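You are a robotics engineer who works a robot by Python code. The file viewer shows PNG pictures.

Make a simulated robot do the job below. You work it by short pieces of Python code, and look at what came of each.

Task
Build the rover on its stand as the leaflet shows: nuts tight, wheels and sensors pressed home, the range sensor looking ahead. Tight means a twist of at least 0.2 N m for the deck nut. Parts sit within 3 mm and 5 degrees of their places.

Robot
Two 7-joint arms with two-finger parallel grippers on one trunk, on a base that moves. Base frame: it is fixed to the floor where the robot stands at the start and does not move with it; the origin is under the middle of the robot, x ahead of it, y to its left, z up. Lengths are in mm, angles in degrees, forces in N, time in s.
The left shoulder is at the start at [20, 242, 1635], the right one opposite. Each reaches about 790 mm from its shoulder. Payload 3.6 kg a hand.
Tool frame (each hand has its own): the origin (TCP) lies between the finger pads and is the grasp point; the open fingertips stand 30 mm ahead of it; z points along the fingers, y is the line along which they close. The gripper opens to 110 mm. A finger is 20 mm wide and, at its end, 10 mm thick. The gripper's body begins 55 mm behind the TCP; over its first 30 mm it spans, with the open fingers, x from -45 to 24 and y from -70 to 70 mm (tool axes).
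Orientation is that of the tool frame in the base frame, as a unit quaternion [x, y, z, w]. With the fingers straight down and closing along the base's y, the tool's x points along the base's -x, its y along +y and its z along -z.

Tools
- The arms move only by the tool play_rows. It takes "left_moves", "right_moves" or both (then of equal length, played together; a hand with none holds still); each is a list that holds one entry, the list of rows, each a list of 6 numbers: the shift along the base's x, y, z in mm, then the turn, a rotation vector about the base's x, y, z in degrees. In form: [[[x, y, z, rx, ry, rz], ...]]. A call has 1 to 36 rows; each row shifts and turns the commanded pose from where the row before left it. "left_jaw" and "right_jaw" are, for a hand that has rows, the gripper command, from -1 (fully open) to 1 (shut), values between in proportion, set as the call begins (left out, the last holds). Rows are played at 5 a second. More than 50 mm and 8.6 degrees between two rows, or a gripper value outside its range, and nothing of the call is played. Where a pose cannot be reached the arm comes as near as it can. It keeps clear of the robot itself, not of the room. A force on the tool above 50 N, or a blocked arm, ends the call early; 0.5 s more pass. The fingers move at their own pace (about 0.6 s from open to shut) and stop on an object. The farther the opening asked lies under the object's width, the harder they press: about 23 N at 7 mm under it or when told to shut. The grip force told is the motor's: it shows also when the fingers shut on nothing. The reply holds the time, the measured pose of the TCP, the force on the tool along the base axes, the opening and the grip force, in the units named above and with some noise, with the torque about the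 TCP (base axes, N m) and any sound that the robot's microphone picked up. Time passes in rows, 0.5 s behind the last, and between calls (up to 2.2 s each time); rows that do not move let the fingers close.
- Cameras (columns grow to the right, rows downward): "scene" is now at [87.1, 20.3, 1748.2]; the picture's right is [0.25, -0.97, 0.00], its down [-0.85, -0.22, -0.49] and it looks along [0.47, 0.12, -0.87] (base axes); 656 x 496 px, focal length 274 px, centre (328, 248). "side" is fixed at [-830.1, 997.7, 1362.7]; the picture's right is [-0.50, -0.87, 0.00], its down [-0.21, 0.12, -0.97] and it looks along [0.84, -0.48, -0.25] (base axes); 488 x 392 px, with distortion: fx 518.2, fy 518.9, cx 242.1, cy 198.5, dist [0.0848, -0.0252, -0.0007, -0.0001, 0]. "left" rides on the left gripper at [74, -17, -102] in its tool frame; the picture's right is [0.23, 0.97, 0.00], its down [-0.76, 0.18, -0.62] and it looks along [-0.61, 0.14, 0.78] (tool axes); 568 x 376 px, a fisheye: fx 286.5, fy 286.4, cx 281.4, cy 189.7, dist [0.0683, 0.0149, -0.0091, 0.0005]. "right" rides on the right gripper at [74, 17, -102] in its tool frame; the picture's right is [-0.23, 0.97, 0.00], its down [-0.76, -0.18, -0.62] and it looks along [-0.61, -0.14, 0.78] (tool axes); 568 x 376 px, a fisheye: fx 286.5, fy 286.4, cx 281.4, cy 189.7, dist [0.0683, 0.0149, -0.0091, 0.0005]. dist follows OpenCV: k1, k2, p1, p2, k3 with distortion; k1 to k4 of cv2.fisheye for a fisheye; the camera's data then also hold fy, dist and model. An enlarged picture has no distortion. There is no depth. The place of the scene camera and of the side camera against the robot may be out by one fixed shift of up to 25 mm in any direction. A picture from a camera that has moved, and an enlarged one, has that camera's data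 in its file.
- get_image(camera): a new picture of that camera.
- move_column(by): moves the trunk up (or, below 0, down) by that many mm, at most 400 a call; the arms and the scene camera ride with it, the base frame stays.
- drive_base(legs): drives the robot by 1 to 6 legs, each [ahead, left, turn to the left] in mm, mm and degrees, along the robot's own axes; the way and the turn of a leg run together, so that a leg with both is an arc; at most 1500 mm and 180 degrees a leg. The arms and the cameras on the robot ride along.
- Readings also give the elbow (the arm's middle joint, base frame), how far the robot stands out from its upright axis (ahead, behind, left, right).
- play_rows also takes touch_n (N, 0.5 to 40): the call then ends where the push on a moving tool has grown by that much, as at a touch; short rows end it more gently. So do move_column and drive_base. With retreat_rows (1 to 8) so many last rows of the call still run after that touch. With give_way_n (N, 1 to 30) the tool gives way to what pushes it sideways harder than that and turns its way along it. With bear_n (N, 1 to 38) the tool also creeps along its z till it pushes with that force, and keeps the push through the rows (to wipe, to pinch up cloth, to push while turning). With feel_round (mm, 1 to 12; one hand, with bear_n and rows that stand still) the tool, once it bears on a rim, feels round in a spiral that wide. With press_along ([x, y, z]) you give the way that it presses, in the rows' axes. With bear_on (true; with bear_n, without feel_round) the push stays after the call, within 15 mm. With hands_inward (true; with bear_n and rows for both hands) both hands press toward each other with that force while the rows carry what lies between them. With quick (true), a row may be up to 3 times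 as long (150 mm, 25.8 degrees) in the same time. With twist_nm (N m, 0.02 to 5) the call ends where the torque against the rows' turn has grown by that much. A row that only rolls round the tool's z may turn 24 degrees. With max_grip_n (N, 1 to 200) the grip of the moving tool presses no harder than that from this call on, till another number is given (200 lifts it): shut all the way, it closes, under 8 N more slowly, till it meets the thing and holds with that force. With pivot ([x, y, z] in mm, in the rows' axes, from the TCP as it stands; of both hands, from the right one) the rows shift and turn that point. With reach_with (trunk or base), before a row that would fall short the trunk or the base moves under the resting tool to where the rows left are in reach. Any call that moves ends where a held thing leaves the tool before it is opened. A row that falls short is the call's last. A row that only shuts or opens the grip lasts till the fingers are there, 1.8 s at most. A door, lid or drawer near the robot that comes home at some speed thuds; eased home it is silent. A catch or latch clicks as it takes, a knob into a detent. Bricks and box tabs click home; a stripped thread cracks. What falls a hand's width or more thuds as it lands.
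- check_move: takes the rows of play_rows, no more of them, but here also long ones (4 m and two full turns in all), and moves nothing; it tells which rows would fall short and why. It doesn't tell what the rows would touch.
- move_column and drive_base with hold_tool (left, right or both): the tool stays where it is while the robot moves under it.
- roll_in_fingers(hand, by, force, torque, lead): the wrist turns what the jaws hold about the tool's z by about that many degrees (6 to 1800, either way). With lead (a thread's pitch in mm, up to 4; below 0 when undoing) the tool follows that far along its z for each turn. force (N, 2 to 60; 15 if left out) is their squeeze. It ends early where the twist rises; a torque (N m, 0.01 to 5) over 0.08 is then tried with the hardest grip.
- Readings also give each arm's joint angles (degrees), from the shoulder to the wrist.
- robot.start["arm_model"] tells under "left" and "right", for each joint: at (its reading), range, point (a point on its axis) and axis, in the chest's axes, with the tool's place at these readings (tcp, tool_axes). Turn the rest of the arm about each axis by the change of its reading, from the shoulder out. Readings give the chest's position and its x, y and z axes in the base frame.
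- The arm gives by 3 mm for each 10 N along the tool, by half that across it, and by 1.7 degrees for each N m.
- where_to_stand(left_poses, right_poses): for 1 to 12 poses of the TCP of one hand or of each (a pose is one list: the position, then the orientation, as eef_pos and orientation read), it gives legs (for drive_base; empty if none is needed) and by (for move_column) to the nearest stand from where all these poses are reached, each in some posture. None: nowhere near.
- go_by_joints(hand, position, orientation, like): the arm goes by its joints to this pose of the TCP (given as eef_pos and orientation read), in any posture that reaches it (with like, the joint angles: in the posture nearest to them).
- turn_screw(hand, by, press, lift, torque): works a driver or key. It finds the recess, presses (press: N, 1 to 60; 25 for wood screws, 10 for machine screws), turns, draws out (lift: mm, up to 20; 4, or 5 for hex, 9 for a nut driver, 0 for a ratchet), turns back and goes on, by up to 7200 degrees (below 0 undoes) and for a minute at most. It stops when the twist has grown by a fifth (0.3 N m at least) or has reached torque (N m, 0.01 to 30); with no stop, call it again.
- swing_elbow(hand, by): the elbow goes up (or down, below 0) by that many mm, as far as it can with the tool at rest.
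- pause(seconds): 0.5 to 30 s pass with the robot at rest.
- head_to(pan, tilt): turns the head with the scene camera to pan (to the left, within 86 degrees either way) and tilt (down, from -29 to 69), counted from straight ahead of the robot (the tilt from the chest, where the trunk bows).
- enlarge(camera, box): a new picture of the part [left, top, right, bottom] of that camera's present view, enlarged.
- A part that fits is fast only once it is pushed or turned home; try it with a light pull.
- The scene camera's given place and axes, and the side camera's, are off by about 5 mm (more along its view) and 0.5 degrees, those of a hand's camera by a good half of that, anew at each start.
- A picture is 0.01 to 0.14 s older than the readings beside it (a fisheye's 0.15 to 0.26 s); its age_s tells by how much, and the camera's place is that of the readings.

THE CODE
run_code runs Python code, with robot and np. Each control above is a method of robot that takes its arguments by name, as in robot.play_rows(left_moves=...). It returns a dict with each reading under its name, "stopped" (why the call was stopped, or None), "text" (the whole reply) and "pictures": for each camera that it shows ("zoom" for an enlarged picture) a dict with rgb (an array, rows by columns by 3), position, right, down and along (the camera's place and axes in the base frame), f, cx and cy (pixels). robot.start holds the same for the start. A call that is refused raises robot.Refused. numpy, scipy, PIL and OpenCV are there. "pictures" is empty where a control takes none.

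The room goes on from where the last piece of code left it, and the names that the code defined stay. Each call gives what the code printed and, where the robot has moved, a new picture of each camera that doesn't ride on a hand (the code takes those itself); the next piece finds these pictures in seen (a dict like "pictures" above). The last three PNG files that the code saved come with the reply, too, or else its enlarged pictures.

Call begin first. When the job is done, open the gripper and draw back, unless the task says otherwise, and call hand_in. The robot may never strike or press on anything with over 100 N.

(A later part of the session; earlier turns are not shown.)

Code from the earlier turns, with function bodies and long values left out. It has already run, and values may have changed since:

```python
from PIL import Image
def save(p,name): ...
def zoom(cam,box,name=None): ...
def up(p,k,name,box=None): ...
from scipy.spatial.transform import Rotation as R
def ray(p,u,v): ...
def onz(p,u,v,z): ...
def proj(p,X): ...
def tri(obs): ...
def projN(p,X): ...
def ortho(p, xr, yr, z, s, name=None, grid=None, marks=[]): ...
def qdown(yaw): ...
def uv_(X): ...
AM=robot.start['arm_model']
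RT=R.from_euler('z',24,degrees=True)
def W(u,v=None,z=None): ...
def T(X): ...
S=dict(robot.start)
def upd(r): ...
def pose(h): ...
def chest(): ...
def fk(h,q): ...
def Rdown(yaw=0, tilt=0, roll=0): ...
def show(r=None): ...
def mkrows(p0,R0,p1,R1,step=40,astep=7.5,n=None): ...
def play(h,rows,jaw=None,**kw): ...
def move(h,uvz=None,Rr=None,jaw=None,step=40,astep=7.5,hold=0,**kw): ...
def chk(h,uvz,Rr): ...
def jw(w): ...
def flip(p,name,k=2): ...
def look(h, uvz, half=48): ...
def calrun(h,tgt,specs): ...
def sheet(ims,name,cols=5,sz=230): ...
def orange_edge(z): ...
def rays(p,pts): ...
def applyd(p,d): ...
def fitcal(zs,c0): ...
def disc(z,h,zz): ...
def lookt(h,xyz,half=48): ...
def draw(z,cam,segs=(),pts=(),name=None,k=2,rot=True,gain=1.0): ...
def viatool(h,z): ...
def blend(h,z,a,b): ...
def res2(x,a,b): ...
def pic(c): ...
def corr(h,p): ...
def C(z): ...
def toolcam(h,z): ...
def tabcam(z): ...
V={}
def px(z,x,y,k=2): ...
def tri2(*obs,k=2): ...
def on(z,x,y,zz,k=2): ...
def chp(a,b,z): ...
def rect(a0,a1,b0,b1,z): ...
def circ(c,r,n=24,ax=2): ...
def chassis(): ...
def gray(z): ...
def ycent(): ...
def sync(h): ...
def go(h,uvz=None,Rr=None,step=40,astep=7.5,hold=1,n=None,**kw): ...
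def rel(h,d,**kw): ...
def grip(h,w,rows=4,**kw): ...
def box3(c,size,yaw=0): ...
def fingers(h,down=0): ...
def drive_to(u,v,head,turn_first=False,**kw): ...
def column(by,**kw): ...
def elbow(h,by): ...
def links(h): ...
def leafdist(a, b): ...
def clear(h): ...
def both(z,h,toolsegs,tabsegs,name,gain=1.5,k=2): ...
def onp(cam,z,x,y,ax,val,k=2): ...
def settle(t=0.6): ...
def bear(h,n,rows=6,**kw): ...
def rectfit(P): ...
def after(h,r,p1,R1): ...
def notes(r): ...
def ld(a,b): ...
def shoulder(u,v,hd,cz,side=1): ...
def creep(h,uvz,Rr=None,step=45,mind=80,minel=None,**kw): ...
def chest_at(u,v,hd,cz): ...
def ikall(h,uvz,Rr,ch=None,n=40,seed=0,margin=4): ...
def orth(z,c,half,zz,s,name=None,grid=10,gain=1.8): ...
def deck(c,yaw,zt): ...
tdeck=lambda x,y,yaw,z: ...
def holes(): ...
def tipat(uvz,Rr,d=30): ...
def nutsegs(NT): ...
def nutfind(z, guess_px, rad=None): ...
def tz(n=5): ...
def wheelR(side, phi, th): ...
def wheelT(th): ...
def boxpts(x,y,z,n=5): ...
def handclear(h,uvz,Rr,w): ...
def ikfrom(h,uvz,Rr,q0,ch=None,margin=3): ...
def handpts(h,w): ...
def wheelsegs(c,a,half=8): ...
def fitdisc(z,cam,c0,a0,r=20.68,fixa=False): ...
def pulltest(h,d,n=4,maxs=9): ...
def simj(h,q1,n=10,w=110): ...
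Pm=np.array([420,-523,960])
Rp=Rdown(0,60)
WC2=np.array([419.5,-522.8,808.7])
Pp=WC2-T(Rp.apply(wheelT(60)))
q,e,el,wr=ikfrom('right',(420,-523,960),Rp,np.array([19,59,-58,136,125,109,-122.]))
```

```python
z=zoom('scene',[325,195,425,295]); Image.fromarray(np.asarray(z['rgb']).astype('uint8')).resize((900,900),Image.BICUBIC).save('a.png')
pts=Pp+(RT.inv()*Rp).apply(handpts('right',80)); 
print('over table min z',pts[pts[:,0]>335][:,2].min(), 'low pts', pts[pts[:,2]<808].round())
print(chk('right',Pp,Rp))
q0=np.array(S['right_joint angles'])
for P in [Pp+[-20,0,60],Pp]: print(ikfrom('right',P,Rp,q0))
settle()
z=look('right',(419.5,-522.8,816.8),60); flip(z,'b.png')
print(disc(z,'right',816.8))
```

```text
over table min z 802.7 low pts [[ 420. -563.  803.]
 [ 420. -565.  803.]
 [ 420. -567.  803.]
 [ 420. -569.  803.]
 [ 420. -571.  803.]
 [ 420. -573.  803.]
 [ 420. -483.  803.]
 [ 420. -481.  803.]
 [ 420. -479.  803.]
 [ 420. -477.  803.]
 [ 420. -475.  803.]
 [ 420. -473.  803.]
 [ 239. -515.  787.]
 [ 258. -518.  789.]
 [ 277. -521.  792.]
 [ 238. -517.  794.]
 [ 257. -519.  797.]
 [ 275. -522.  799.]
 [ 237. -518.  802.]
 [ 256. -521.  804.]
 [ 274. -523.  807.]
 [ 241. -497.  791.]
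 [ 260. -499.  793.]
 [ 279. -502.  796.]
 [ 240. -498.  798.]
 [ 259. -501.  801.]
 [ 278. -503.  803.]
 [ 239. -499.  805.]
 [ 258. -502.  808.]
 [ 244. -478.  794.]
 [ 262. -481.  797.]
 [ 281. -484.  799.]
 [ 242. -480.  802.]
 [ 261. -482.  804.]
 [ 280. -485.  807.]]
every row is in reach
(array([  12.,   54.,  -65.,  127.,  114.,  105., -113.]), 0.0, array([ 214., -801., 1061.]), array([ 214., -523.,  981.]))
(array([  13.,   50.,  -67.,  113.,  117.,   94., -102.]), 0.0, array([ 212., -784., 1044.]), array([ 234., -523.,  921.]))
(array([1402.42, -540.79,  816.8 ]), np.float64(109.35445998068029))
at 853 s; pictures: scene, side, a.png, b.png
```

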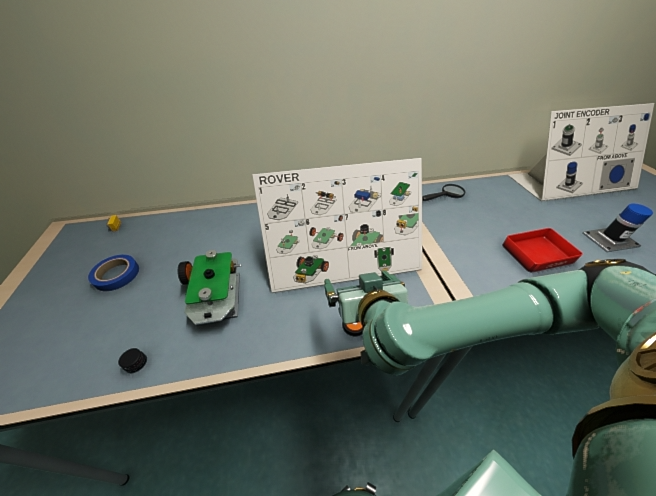

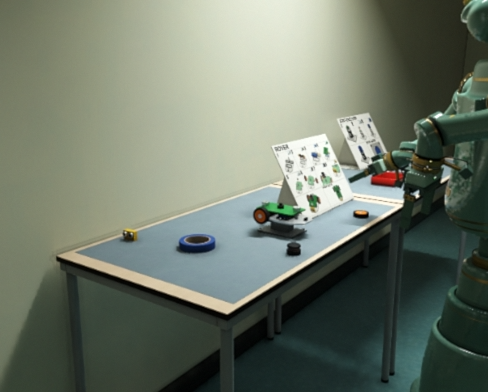

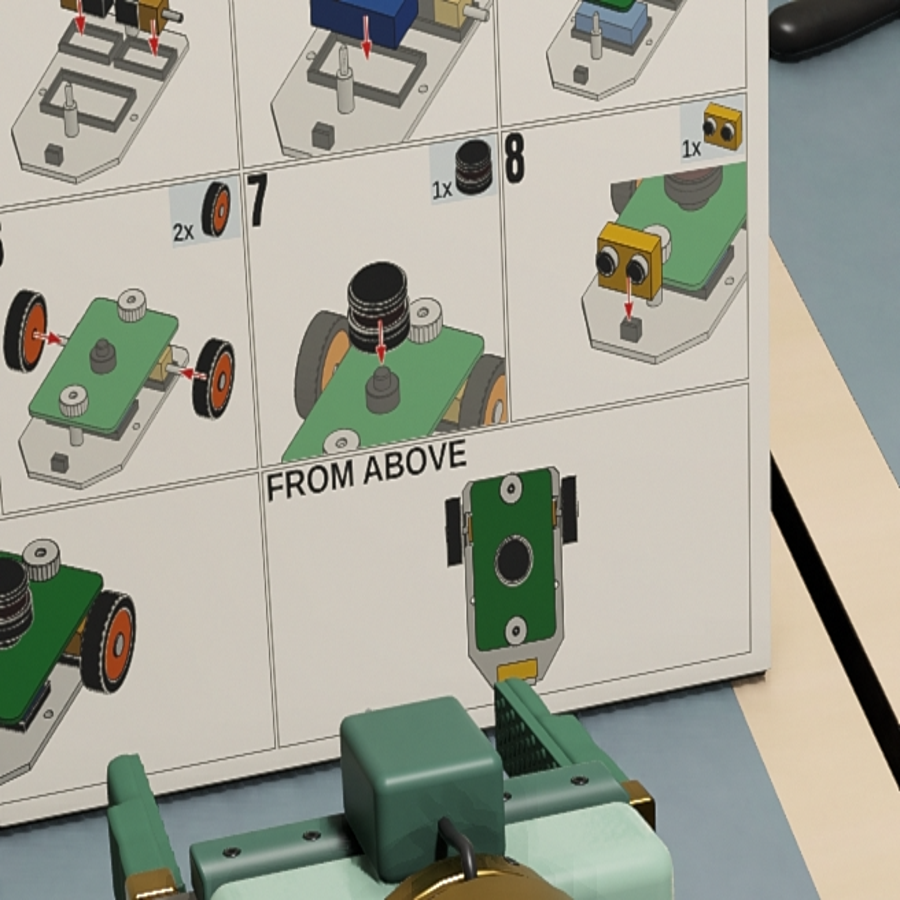

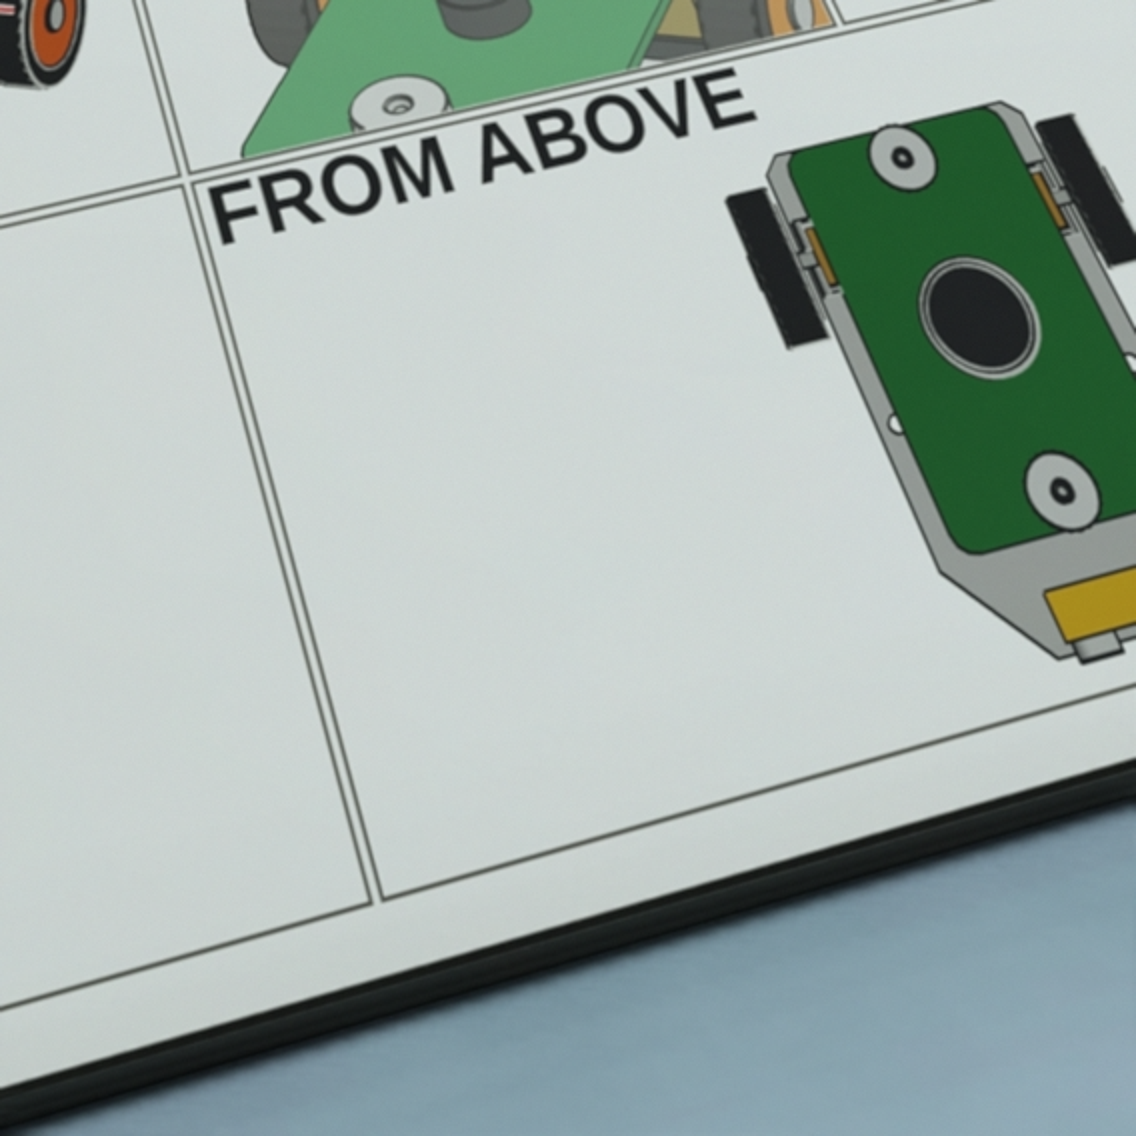

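```python
p=pic('right'); flip(p,'a.png')
z=look('right',(640,-590,960),70); flip(z,'b.png',1.6)
r=go('right',Pp+[-10,0,55],Rp,step=20,jaw=jw(80),touch_n=8); show(r); settle()
z=look('right',(419.5,-522.8,816.8),70); draw(z,tabcam(z),wheelsegs(WC2,(0,0,-1)),name='c.png',gain=1.4)
print(disc(z,'right',816.8))
```

```text
left uvz [  47.02   21.54 1015.2 ] z [ 0.15 -0.08 -0.99] y [ 0.07  1.   -0.07] F [-0.09  0.04  1.  ] w 109.9 g 0.0 elb [-249.  125. 1275.]
right uvz [ 389.51 -521.63  879.9 ] z [ 0.86 -0.   -0.5 ] y [ 0.  1. -0.] F [-0.28 -0.64 -0.1 ] w 80.0 g 0.0 elb [ 217. -800. 1063.]
base [ -59.43 -402.2 ] 24.1 chest z 1264.6 t 856.7
(array([ 418.4 , -522.21,  816.8 ]), np.float64(20.08955551249795))
at 857 s; pictures: scene, side, a.png, b.png, c.png
```

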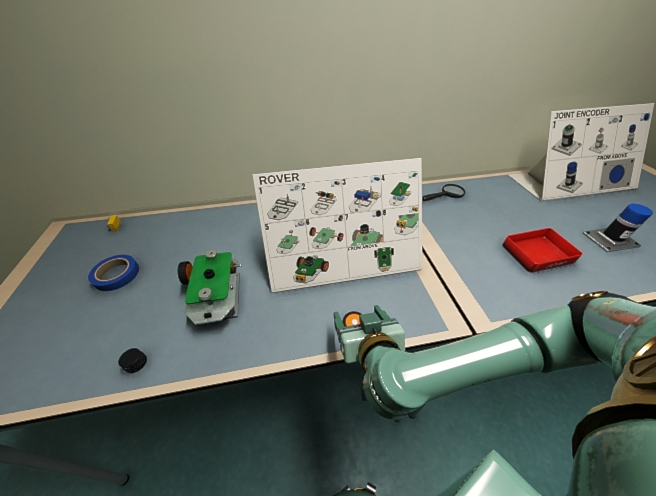

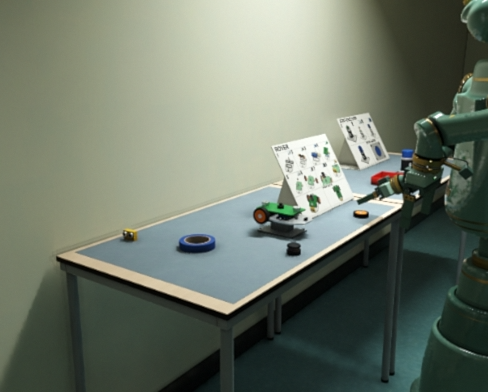

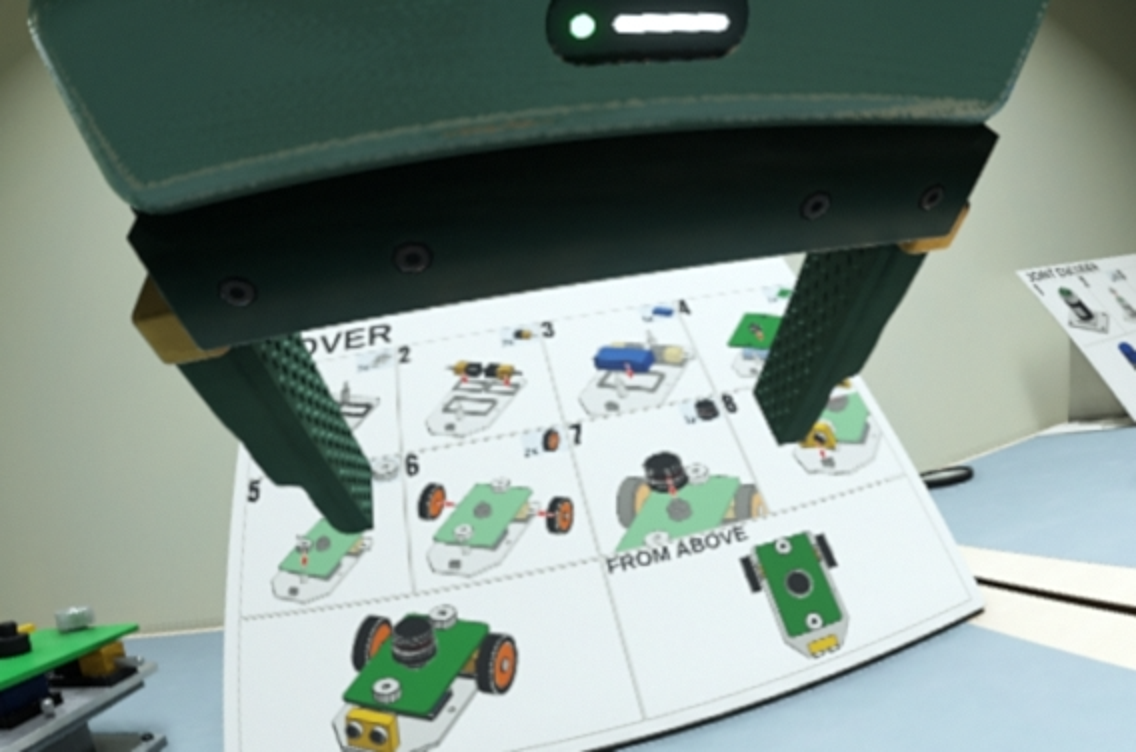

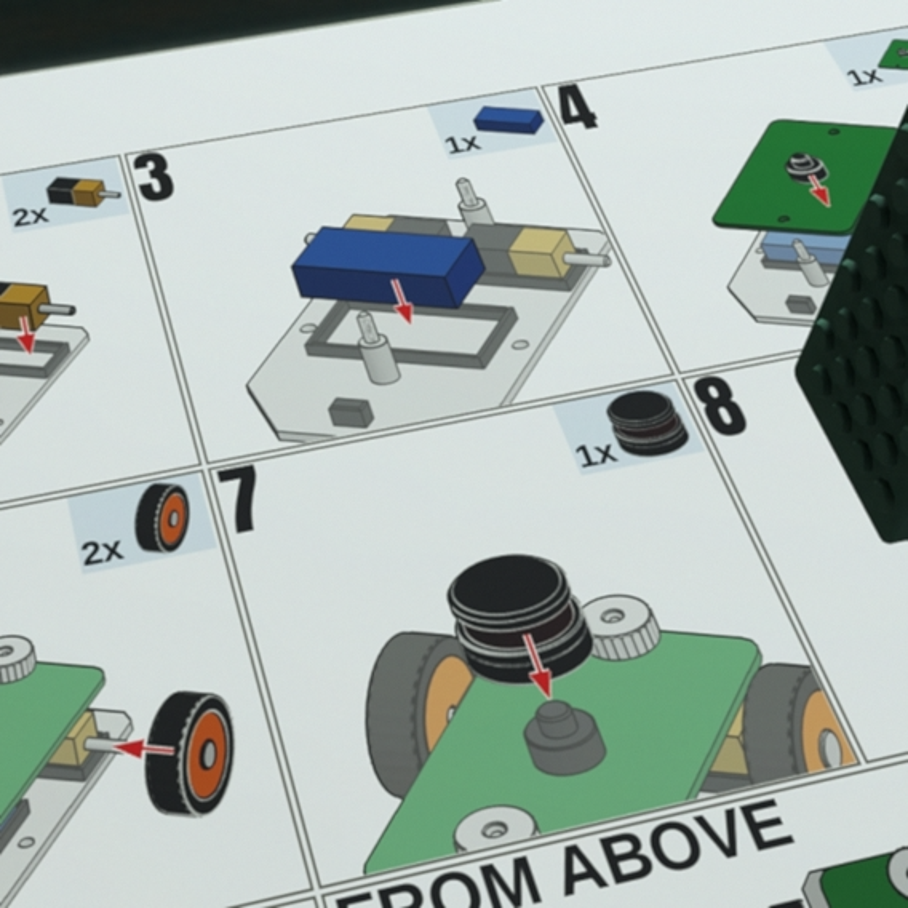

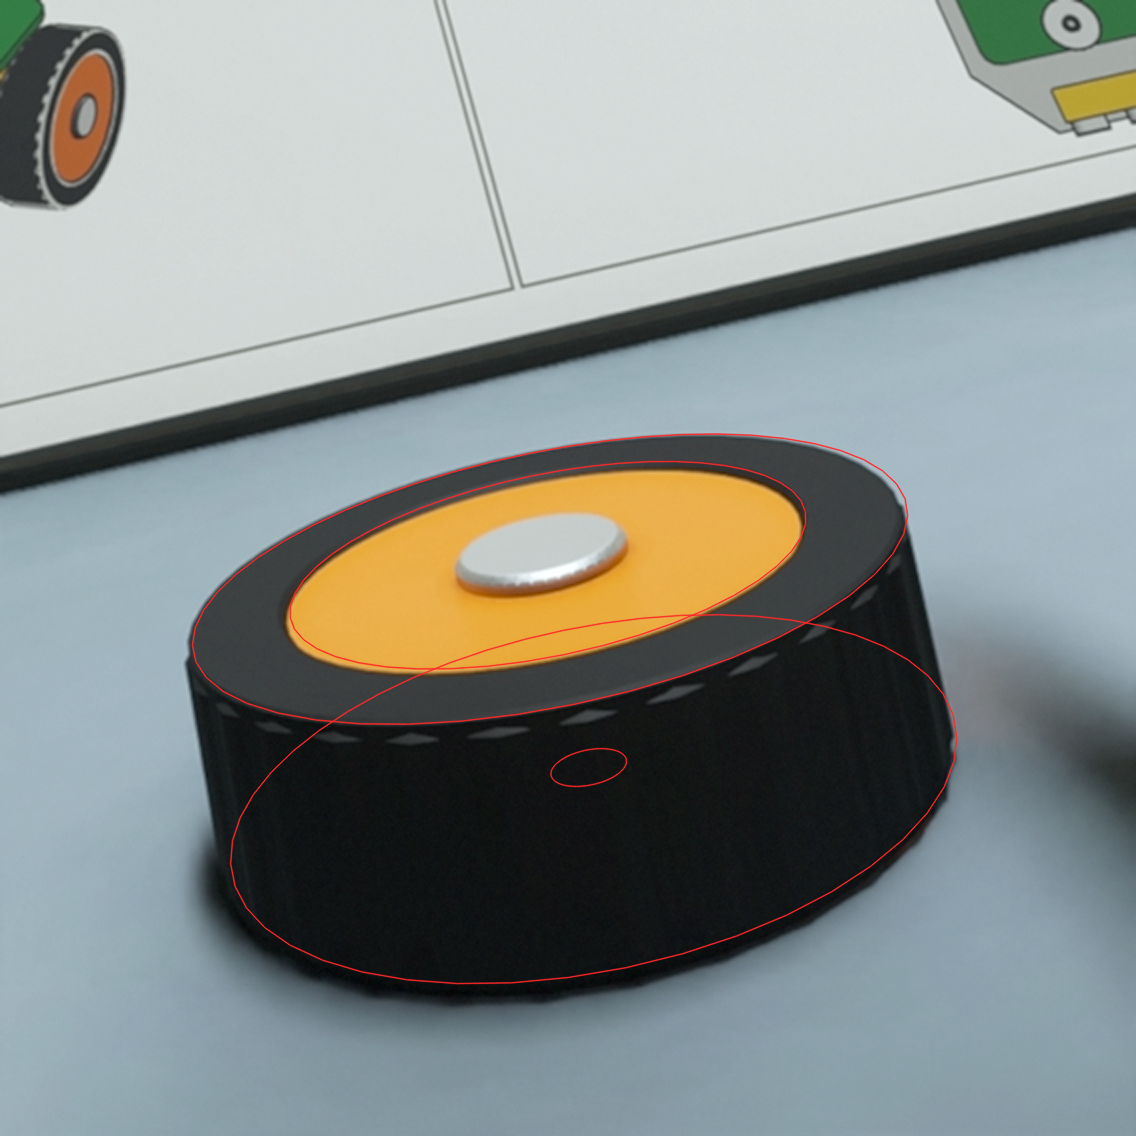

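```python
WC2=np.array([419.2,-522.5,808.7]); Pp=WC2-T(Rp.apply(wheelT(60)))
r=go('right',Pp+[0,0,22],Rp,step=12,touch_n=6); show(r); settle()
z=look('right',WC2,85); both(z,'right',[],wheelsegs(WC2,(0,0,-1)),'a.png')
if not r['stopped']:
    r=go('right',Pp+[0,0,1.0],Rp,step=3,touch_n=4); show(r); notes(r); settle()
    z=look('right',WC2,85); both(z,'right',[],wheelsegs(WC2,(0,0,-1)),'b.png')
print(T(pose('right')[0])-Pp)
```

```text
left uvz [  47.02   21.54 1015.2 ] z [ 0.15 -0.08 -0.99] y [ 0.07  1.   -0.07] F [-0.24  0.44  0.4 ] w 109.9 g 0.1 elb [-249.  125. 1275.]
right uvz [ 398.26 -521.14  848.3 ] z [ 0.87 -0.   -0.5 ] y [ 0.  1. -0.] F [-0.51 -0.65 -0.2 ] w 80.0 g 0.0 elb [ 214. -789. 1048.]
base [ -59.43 -402.2 ] 24.1 chest z 1264.6 t 859.5
left uvz [  47.02   21.54 1015.2 ] z [ 0.15 -0.08 -0.99] y [ 0.07  1.   -0.07] F [-0.73  0.33  0.1 ] w 109.9 g 0.0 elb [-249.  125. 1275.]
right uvz [ 397.98 -523.75  826.  ] z [ 0.87 -0.   -0.49] y [-0.  1. -0.] F [0.21 0.23 1.1 ] w 80.0 g 0.0 elb [ 211. -784. 1042.]
base [ -59.43 -402.2 ] 24.1 chest z 1264.6 t 861.9
[-0.11 -1.2  -0.06]
at 863 s; pictures: scene, side, a.png, b.png
```

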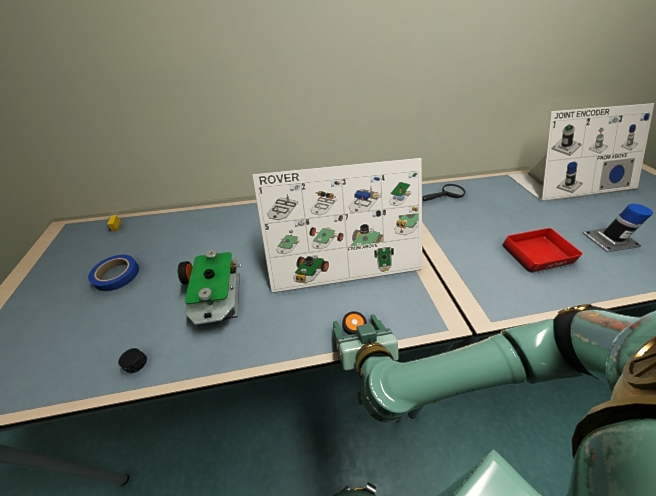

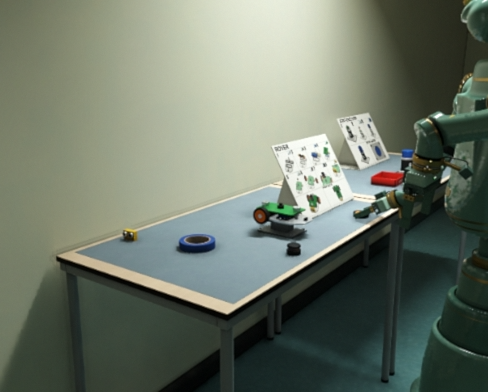

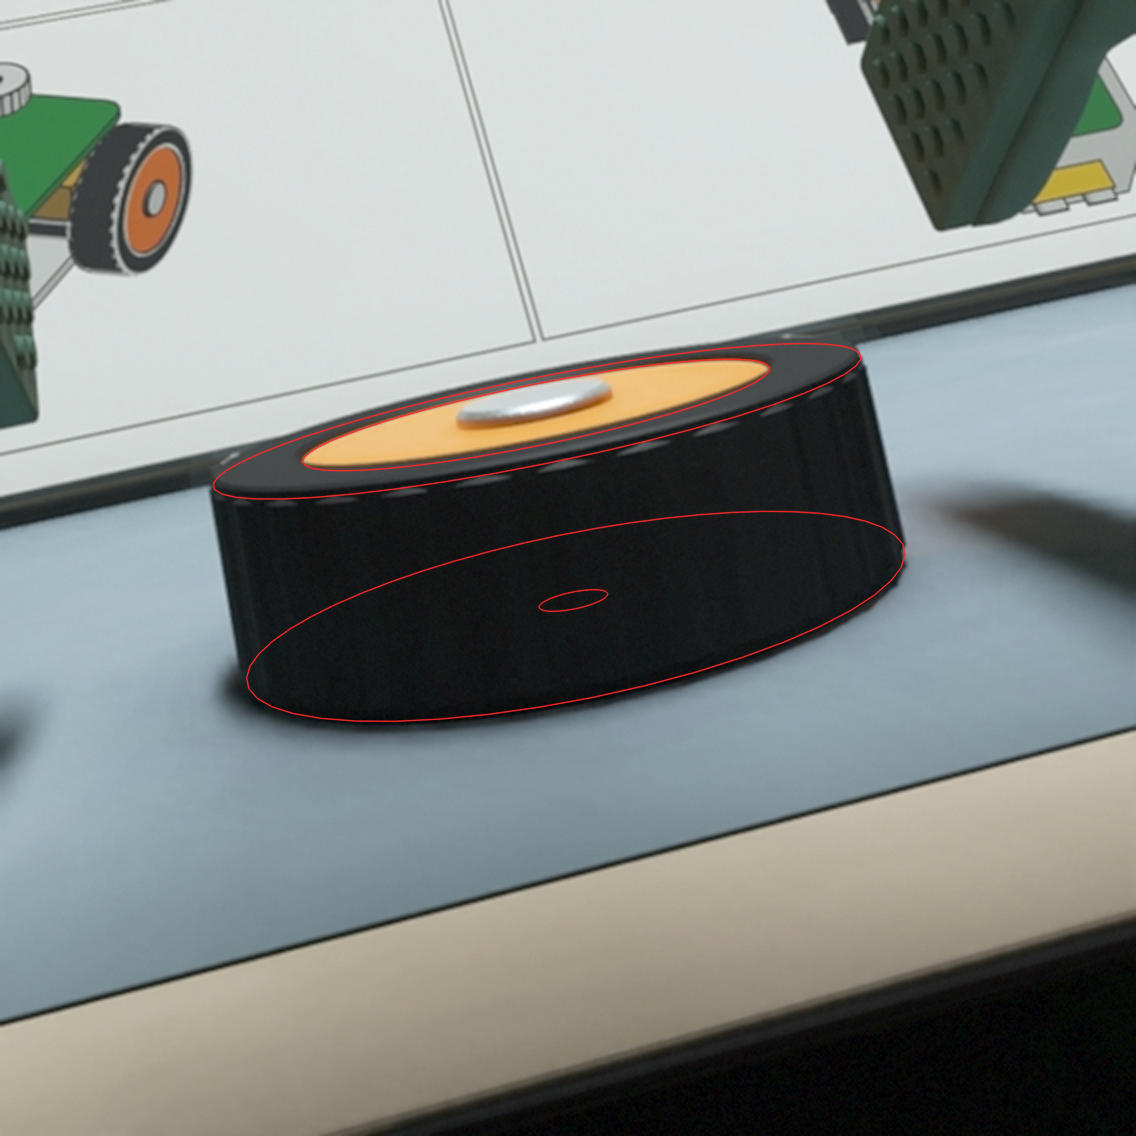

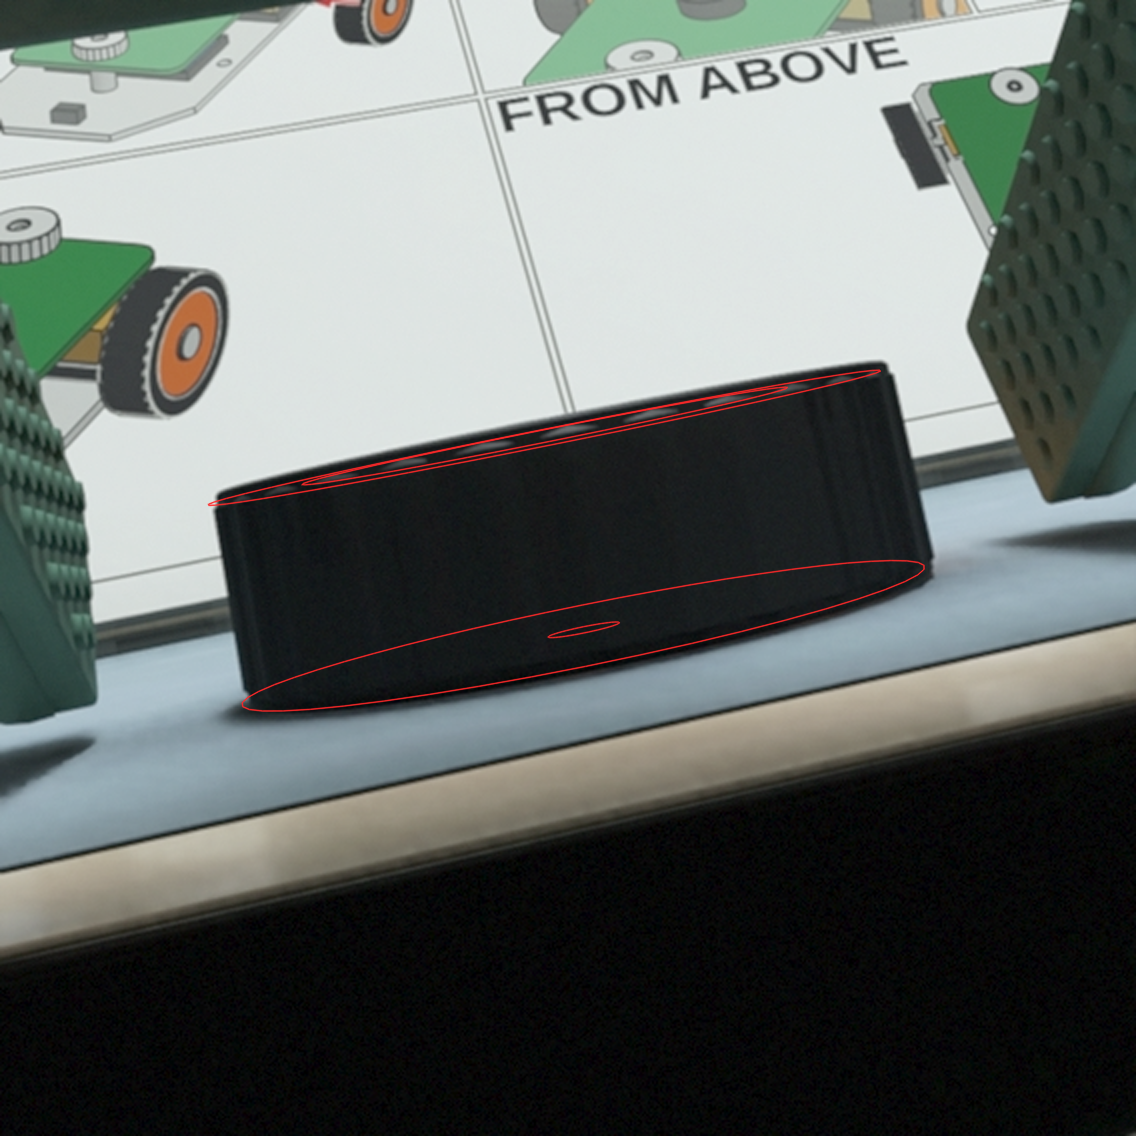

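```python
r=go('right',Pp+[1.5,0.3,0.8],Rp,step=2,touch_n=4); show(r)
grip('right',None,rows=7,max_grip_n=200); settle()
PG2=pose('right'); print(T(PG2[0]))
wc_t=PG2[1].inv().apply(W(419.2,-523.0,808.7)-PG2[0]); wa_t=PG2[1].inv().apply([0,0,-1.]); print(wc_t,wa_t)
z=lookt('right',wc_t,85); draw(z,toolcam('right',z),wheelsegs(wc_t,wa_t),name='a.png',gain=1.4)
r=rel('right',[0,0,15],step=5); r=rel('right',[0,0,65],step=20); show(r); settle()
z=lookt('right',wc_t,85); draw(z,toolcam('right',z),wheelsegs(wc_t,wa_t),name='b.png',gain=1.4); V['w2held']=z
```

```text
left uvz [  47.02   21.54 1015.2 ] z [ 0.15 -0.08 -0.99] y [ 0.07  1.   -0.07] F [ 0.3   0.19 -0.3 ] w 109.9 g 0.0 elb [-249.  125. 1275.]
right uvz [ 400.21 -521.68  827.1 ] z [ 0.87  0.   -0.5 ] y [-0.  1.  0.] F [ 0.61  0.39 -0.2 ] w 80.0 g 0.0 elb [ 211. -783. 1043.]
base [ -59.43 -402.2 ] 24.1 chest z 1264.6 t 863.4
right width 56.1 grip 23.1 F [0.04 0.09 0.1 ]
[ 399.87 -521.97  826.8 ]
[ 5.89 -0.99 25.82] [ 0.86 -0.    0.5 ]
left uvz [  47.12   21.49 1015.2 ] z [ 0.15 -0.08 -0.99] y [ 0.07  1.   -0.07] F [ 0.03 -0.67  0.2 ] w 109.9 g 0.1 elb [-249.  125. 1275.]
right uvz [ 400.24 -522.35  908.  ] z [ 0.86  0.   -0.5 ] y [-0.  1.  0.] F [-0.15  0.4  -0.9 ] w 56.1 g 23.1 elb [ 221. -804. 1070.]
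base [ -59.43 -402.2 ] 24.1 chest z 1264.6 t 868.3
at 869 s; pictures: scene, side, a.png, b.png
```

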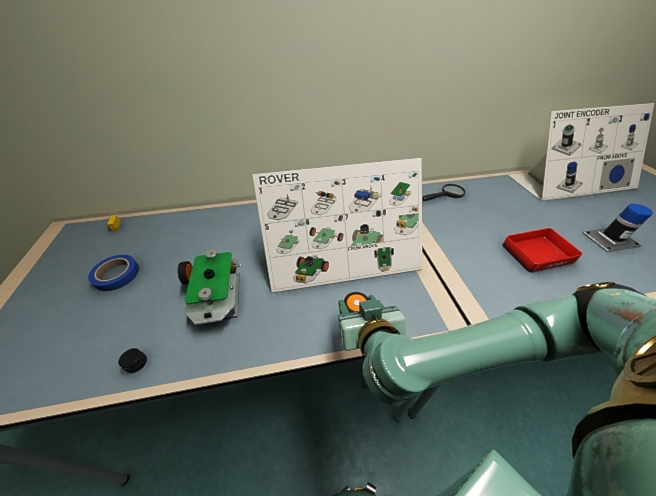

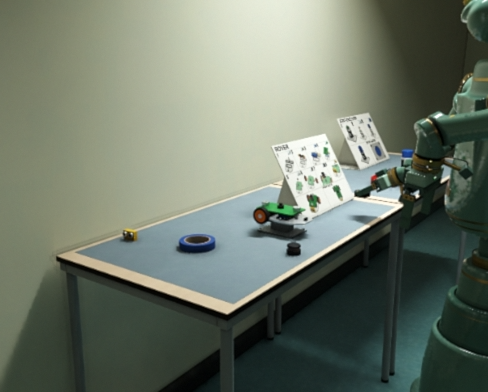

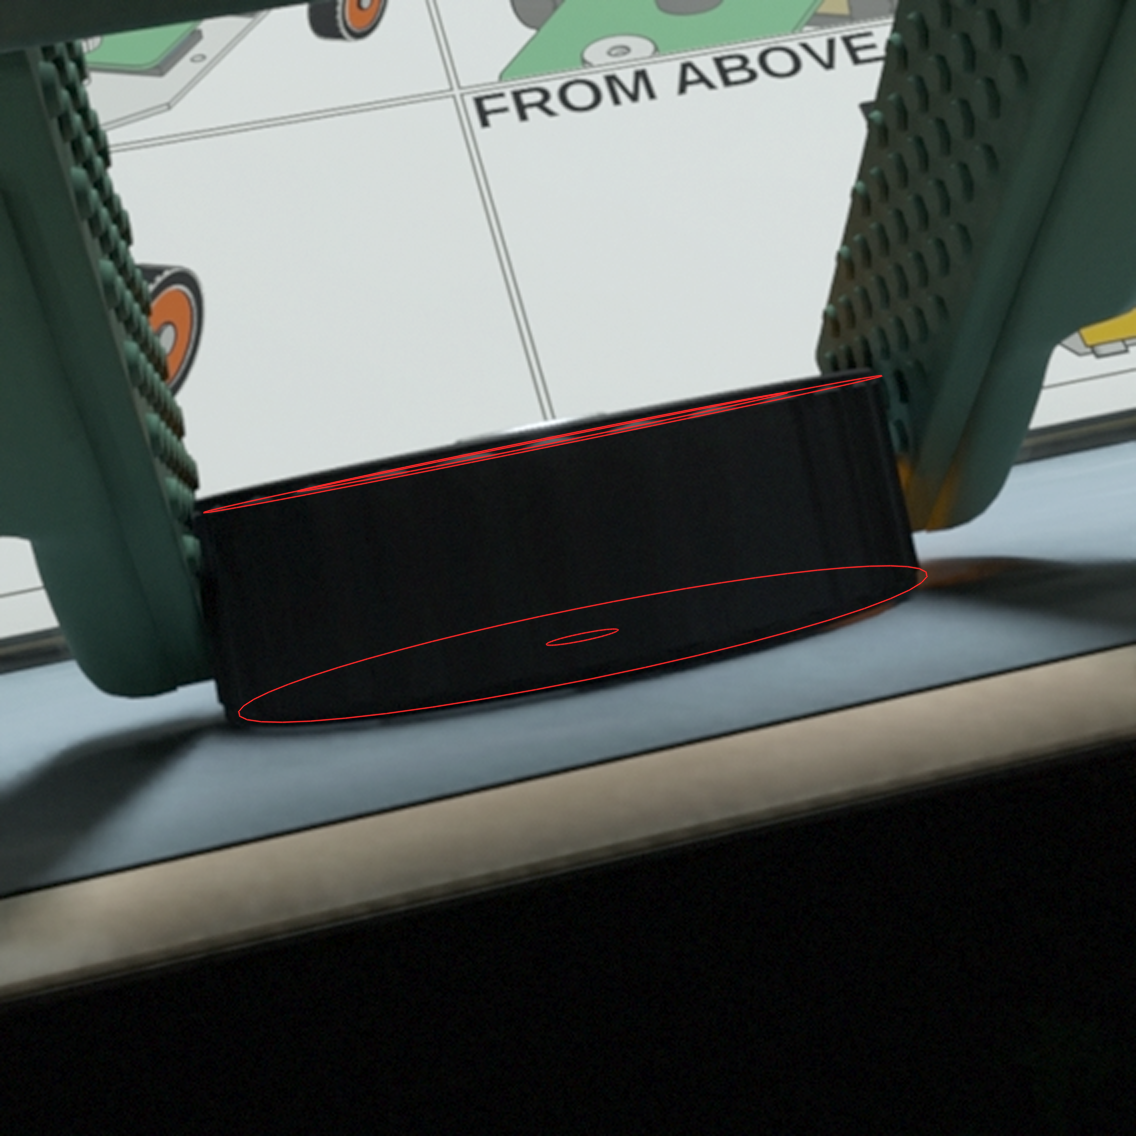

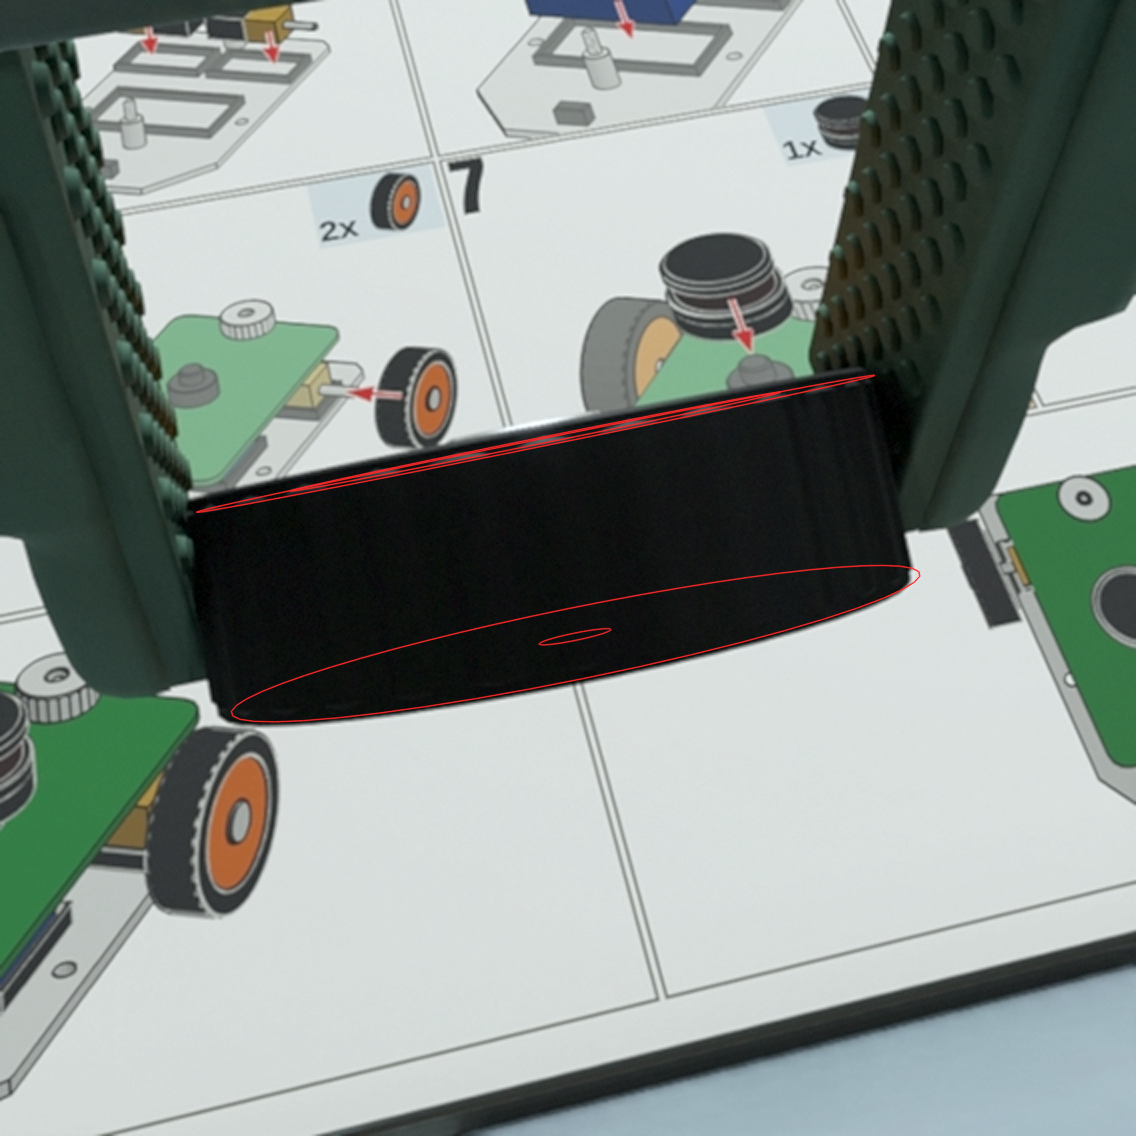

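```python
wc_t=np.array([5.9,-0.3,25.8]); wa_t=wa_t/np.linalg.norm(wa_t)
RI=wheelR(-1,57,60)
# correct so that the held axis is exactly +v
ax=RI.apply(wa_t); tgt=W(0,1,0); c=np.cross(ax,tgt); RI=R.from_rotvec(c/np.linalg.norm(c)*np.arcsin(np.linalg.norm(c)))*RI; print(T(RI.apply(wa_t)))
def PIof(c): return np.array(c,float)-T(RI.apply(wc_t))
print(PIof((603.5,-280,866.5)))
from scipy.spatial.transform import Slerp
def simrows(h,P0,R0,P1,R1,q,ch=None,n=8,w=56):
    sl=Slerp([0,1],R.concatenate([R0,R1]))
    for t in np.linspace(0,1,n+1):
        P=np.array(P0)+(np.array(P1)-np.array(P0))*t; q,e,el,wr=ikfrom(h,P,sl(t),q,ch); print(round(t,2),P.round(),q,e,el,wr,handclear(h,P,sl(t),w))
    return q
q=np.array(S['right_joint angles']); P0=T(pose('right')[0])
q=simrows('right',P0,Rp,(400,-480,990),Rp,q,n=2)
q=simrows('right',(400,-480,990),Rp,(380,-380,990),RI,q)
ch=chest_at(100,-300,25,1265)
q=simrows('right',(539,-278,990),RI,PIof((603.5,-280,866.5)),RI,q,ch,n=4)
```

```text
[-0.  1. -0.]
[ 587.46 -298.1   877.26]
0.0 [ 400. -522.  908.] [  14.   55.  -62.  129.  119.  104. -115.] 0.0 [ 223. -804. 1069.] [ 236. -522. 1003.] (68, 153)
0.5 [ 400. -501.  949.] [  18.   53.  -60.  135.  118.  114. -127.] 0.0 [ 234. -790. 1064.] [ 235. -501. 1044.] (109, 173)
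1.0 [ 400. -480.  990.] [  23.   49.  -58.  139.  115.  125. -140.] 0.0 [ 249. -768. 1055.] [ 235. -480. 1085.] (150, 194)
0.0 [ 400. -480.  990.] [  23.   49.  -58.  139.  115.  125. -140.] 0.0 [ 248. -768. 1055.] [ 235. -480. 1085.] (150, 194)
0.12 [ 398. -468.  990.] [  21.   48.  -55.  140.  121.  122. -129.] 0.0 [ 245. -763. 1049.] [ 238. -477. 1093.] (158, 194)
0.25 [ 395. -455.  990.] [  19.   46.  -51.  140.  127.  117. -119.] 0.0 [ 238. -760. 1042.] [ 241. -476. 1099.] (151, 194)
0.38 [ 392. -442.  990.] [  17.   44.  -47.  141.  132.  112. -108.] 0.0 [ 228. -757. 1033.] [ 243. -477. 1103.] (146, 196)
0.5 [ 390. -430.  990.] [ 14.  42. -43. 141. 137. 105. -97.] 0.0 [ 216. -754. 1024.] [ 245. -477. 1103.] (142, 198)
0.62 [ 388. -418.  990.] [ 10.  40. -39. 140. 141.  98. -86.] 0.0 [ 201. -751. 1014.] [ 246. -478. 1101.] (140, 200)
0.75 [ 385. -405.  990.] [  7.  37. -36. 140. 144.  91. -76.] 0.0 [ 183. -746. 1003.] [ 246. -479. 1096.] (140, 204)
0.88 [ 382. -392.  990.] [  3.  33. -33. 139. 146.  83. -66.] 0.0 [ 163. -739.  993.] [ 245. -478. 1089.] (141, 207)
1.0 [ 380. -380.  990.] [ -0.  29. -30. 137. 148.  74. -56.] 0.0 [ 139. -728.  982.] [ 242. -476. 1079.] (141, 208)
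0.0 [ 539. -278.  990.] [ -1.  30. -29. 138. 148.  74. -56.] 0.0 [ 301. -628.  984.] [ 401. -374. 1079.] (141, 92)
0.25 [ 551. -283.  962.] [ -3.  30. -28. 133. 150.  66. -52.] 0.0 [ 294. -634.  986.] [ 413. -379. 1051.] (113, 72)
0.5 [ 563. -288.  934.] [ -4.  30. -27. 127. 152.  58. -48.] 0.0 [ 291. -637.  987.] [ 426. -384. 1023.] (84, 54)
0.75 [ 575. -293.  905.] [ -5.  30. -26. 121. 154.  51. -45.] 0.0 [ 289. -637.  987.] [ 438. -389.  995.] (56, 35)
1.0 [ 587. -298.  877.] [ -4.  29. -26. 114. 155.  43. -43.] 0.0 [ 288. -633.  984.] [ 450. -394.  967.] (28, 21)
at 869 s; pictures: none, as the robot has not moved
```

```python
print(AM['right']['range'])
r=go('right',(400,-480,980),Rp,step=25); print(S['right_joint angles'])
r=go('right',(380,-380,985),RI,step=25,astep=6); show(r); clear('right')
```

```text
[[-66.0, 170.0], [-23.0, 147.0], [-147.0, 147.0], [2.0, 144.0], [-164.0, 164.0], [-164.0, 164.0], [-172.0, 172.0]]
[20.9, 49.5, -58.2, 138.1, 115.9, 121.8, -136.4]
left uvz [  47.07   21.63 1015.2 ] z [ 0.15 -0.08 -0.99] y [ 0.07  1.   -0.07] F [-0.87  0.5   0.3 ] w 109.9 g 0.1 elb [-249.  125. 1275.]
right uvz [ 380.37 -379.63  987.7 ] z [ 0.73  0.5  -0.47] y [ 0.54 -0.    0.84] F [-0.14  0.17 -0.5 ] w 56.1 g 23.1 elb [ 152. -738.  990.]
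base [ -59.43 -402.2 ] 24.1 chest z 1264.6 t 874.7
right shoulder [  84. -601. 1263.] elbow [ 152. -737.  989.] wrist [ 242. -476. 1077.] leaf dist upper/fore/hand 440 404 239 [1.2, 32.0, -32.7, 137.1, 147.1, 74.6, -52.3]
at 875 s; pictures: scene, side
```

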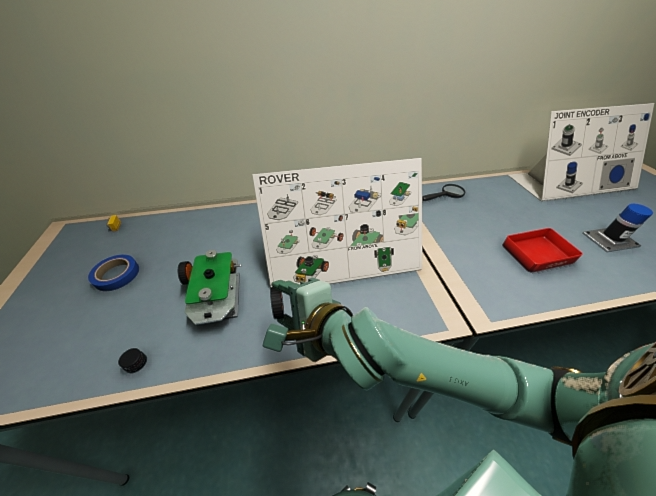

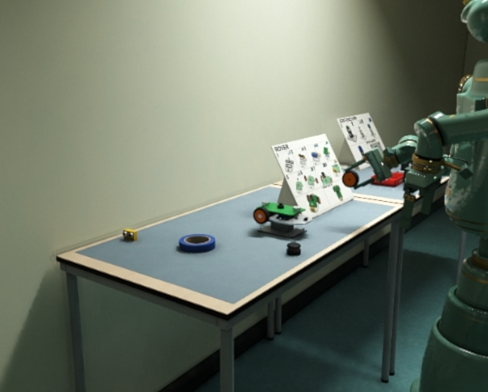

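```python
elbow('right',50); clear('right')
r=drive_to(100,-300,24.1); show(r); clear('right')
r=upd(robot.head_to(pan=-20,tilt=50))
q=np.array(S['right_joint angles'])
q=simrows('right',T(pose('right')[0]),RI,PIof((603.5,-280,866.5)),RI,q,None,n=3)
```

```text
right shoulder [  84. -600. 1263.] elbow [ 228. -762. 1037.] wrist [ 242. -476. 1076.] leaf dist upper/fore/hand 397 397 239 [16.6, 45.6, -51.5, 137.0, 142.3, 80.0, -33.5]
left uvz [ 207.07  122.36 1015.9 ] z [ 0.15 -0.08 -0.99] y [ 0.07  1.   -0.07] F [0.19 0.68 0.2 ] w 109.9 g 0.1 elb [ -88.  228. 1273.]
right uvz [ 538.14 -279.    985.3 ] z [ 0.73  0.5  -0.47] y [ 0.54 -0.    0.84] F [ 0.02 -0.45 -0.7 ] w 56.1 g 23.0 elb [ 389. -660. 1038.]
base [  95.26 -297.68] 23.9 chest z 1264.2 t 878.2
right shoulder [ 242. -500. 1263.] elbow [ 386. -662. 1036.] wrist [ 401. -375. 1075.] leaf dist upper/fore/hand 259 259 114 [16.5, 45.5, -51.4, 137.0, 142.3, 80.0, -33.6]
0.0 [ 538. -279.  985.] [ 16.  45. -52. 137. 142.  80. -34.] 0.0 [ 385. -661. 1036.] [ 400. -375. 1075.] (136, 90)
0.33 [ 555. -285.  949.] [ 14.  46. -51. 130. 143.  70. -27.] 0.0 [ 378. -668. 1036.] [ 417. -381. 1039.] (100, 64)
0.67 [ 571. -292.  913.] [ 13.  46. -51. 122. 143.  60. -21.] 0.0 [ 372. -669. 1033.] [ 433. -387. 1003.] (64, 41)
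1.0 [ 587. -298.  877.] [ 12.  44. -50. 114. 142.  52. -15.] 0.0 [ 368. -665. 1028.] [ 450. -394.  967.] (28, 21)
at 879 s; pictures: scene, side
```

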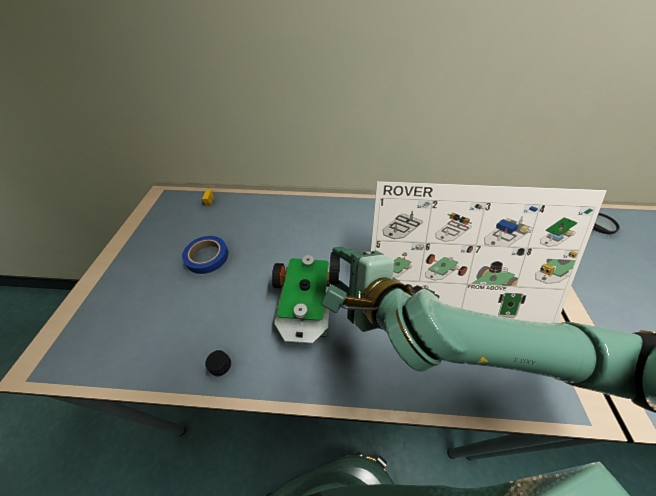

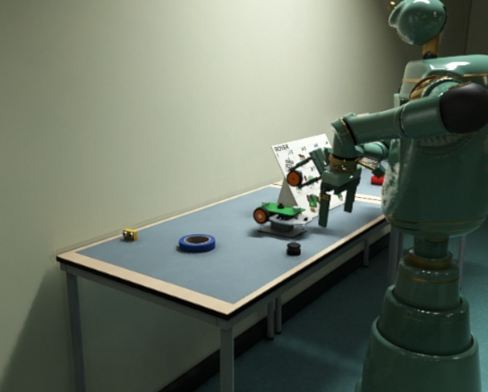

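```python
r=go('right',PIof((596,-279,912)),RI,step=15,touch_n=5); show(r); settle()
def shaftsegs(u,zz,v0,v1,r=3):
    t=np.linspace(0,2*np.pi,25); return [[np.array([u+r*np.cos(a),v,zz+r*np.sin(a)]) for a in t] for v in (v0,v1)]+[[np.array([u,v0,zz]),np.array([u,v1,zz])]]
z=look('right',(603.4,-267,880),75); both(z,'right',wheelsegs(wc_t,wa_t),shaftsegs(603.4,866.4,-267,-253),'a.png'); V['rs1']=z
z=look('right',(603.4,-264,866.4),30); both(z,'right',[],shaftsegs(603.4,866.4,-267,-253),'b.png'); V['rs1z']=z
ql=np.array(S['left_joint angles']); print(ql)
for P,Rr in [((600,-190,985),Rdown(-90)),((590,-180,985),Rdown(-60)),((580,-170,985),Rdown(-60,15)),((570,-160,985),Rdown(-45,15))]:
    print(P,chk('left',P,Rr)[:200],ikfrom('left',P,Rr,ql))
```

```text
left uvz [ 207.02  122.49 1015.8 ] z [ 0.15 -0.08 -0.99] y [ 0.07  1.   -0.07] F [ 0.02  0.54 -0.7 ] w 109.9 g 0.0 elb [ -88.  228. 1273.]
right uvz [ 580.27 -296.01  922.8 ] z [ 0.73  0.5  -0.47] y [ 0.54 -0.    0.84] F [ 0.53  0.2  -0.7 ] w 56.1 g 22.8 elb [ 379. -672. 1041.]
base [  95.09 -297.82] 23.9 chest z 1264.2 t 882.9
[ 64.4  97.1 -76.8 143.7 101.6 -79.5  43.1]
(600, -190, 985) every row is in reach (array([  80.,  -16.,  -82.,   45.,  105., -107.,  -20.]), 0.0, array([ 351.,  -44., 1192.]), array([ 600., -190., 1175.]))
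(590, -180, 985) every row is in reach (array([  81.,  -11.,  -84.,   52.,  108., -107.,   13.]), 0.0, array([ 349.,  -21., 1192.]), array([ 590., -180., 1175.]))
(580, -170, 985) every row is in reach (array([ 77.,   2., -82.,  71., 103., -92.,  10.]), 0.0, array([ 326.,   49., 1172.]), array([ 555., -127., 1169.]))
(570, -160, 985) every row is in reach (array([ 78.,   6., -84.,  78.,  99., -90.,  29.]), 0.0, array([ 319.,   67., 1174.]), array([ 535., -125., 1169.]))
at 884 s; pictures: scene, side, a.png, b.png
```

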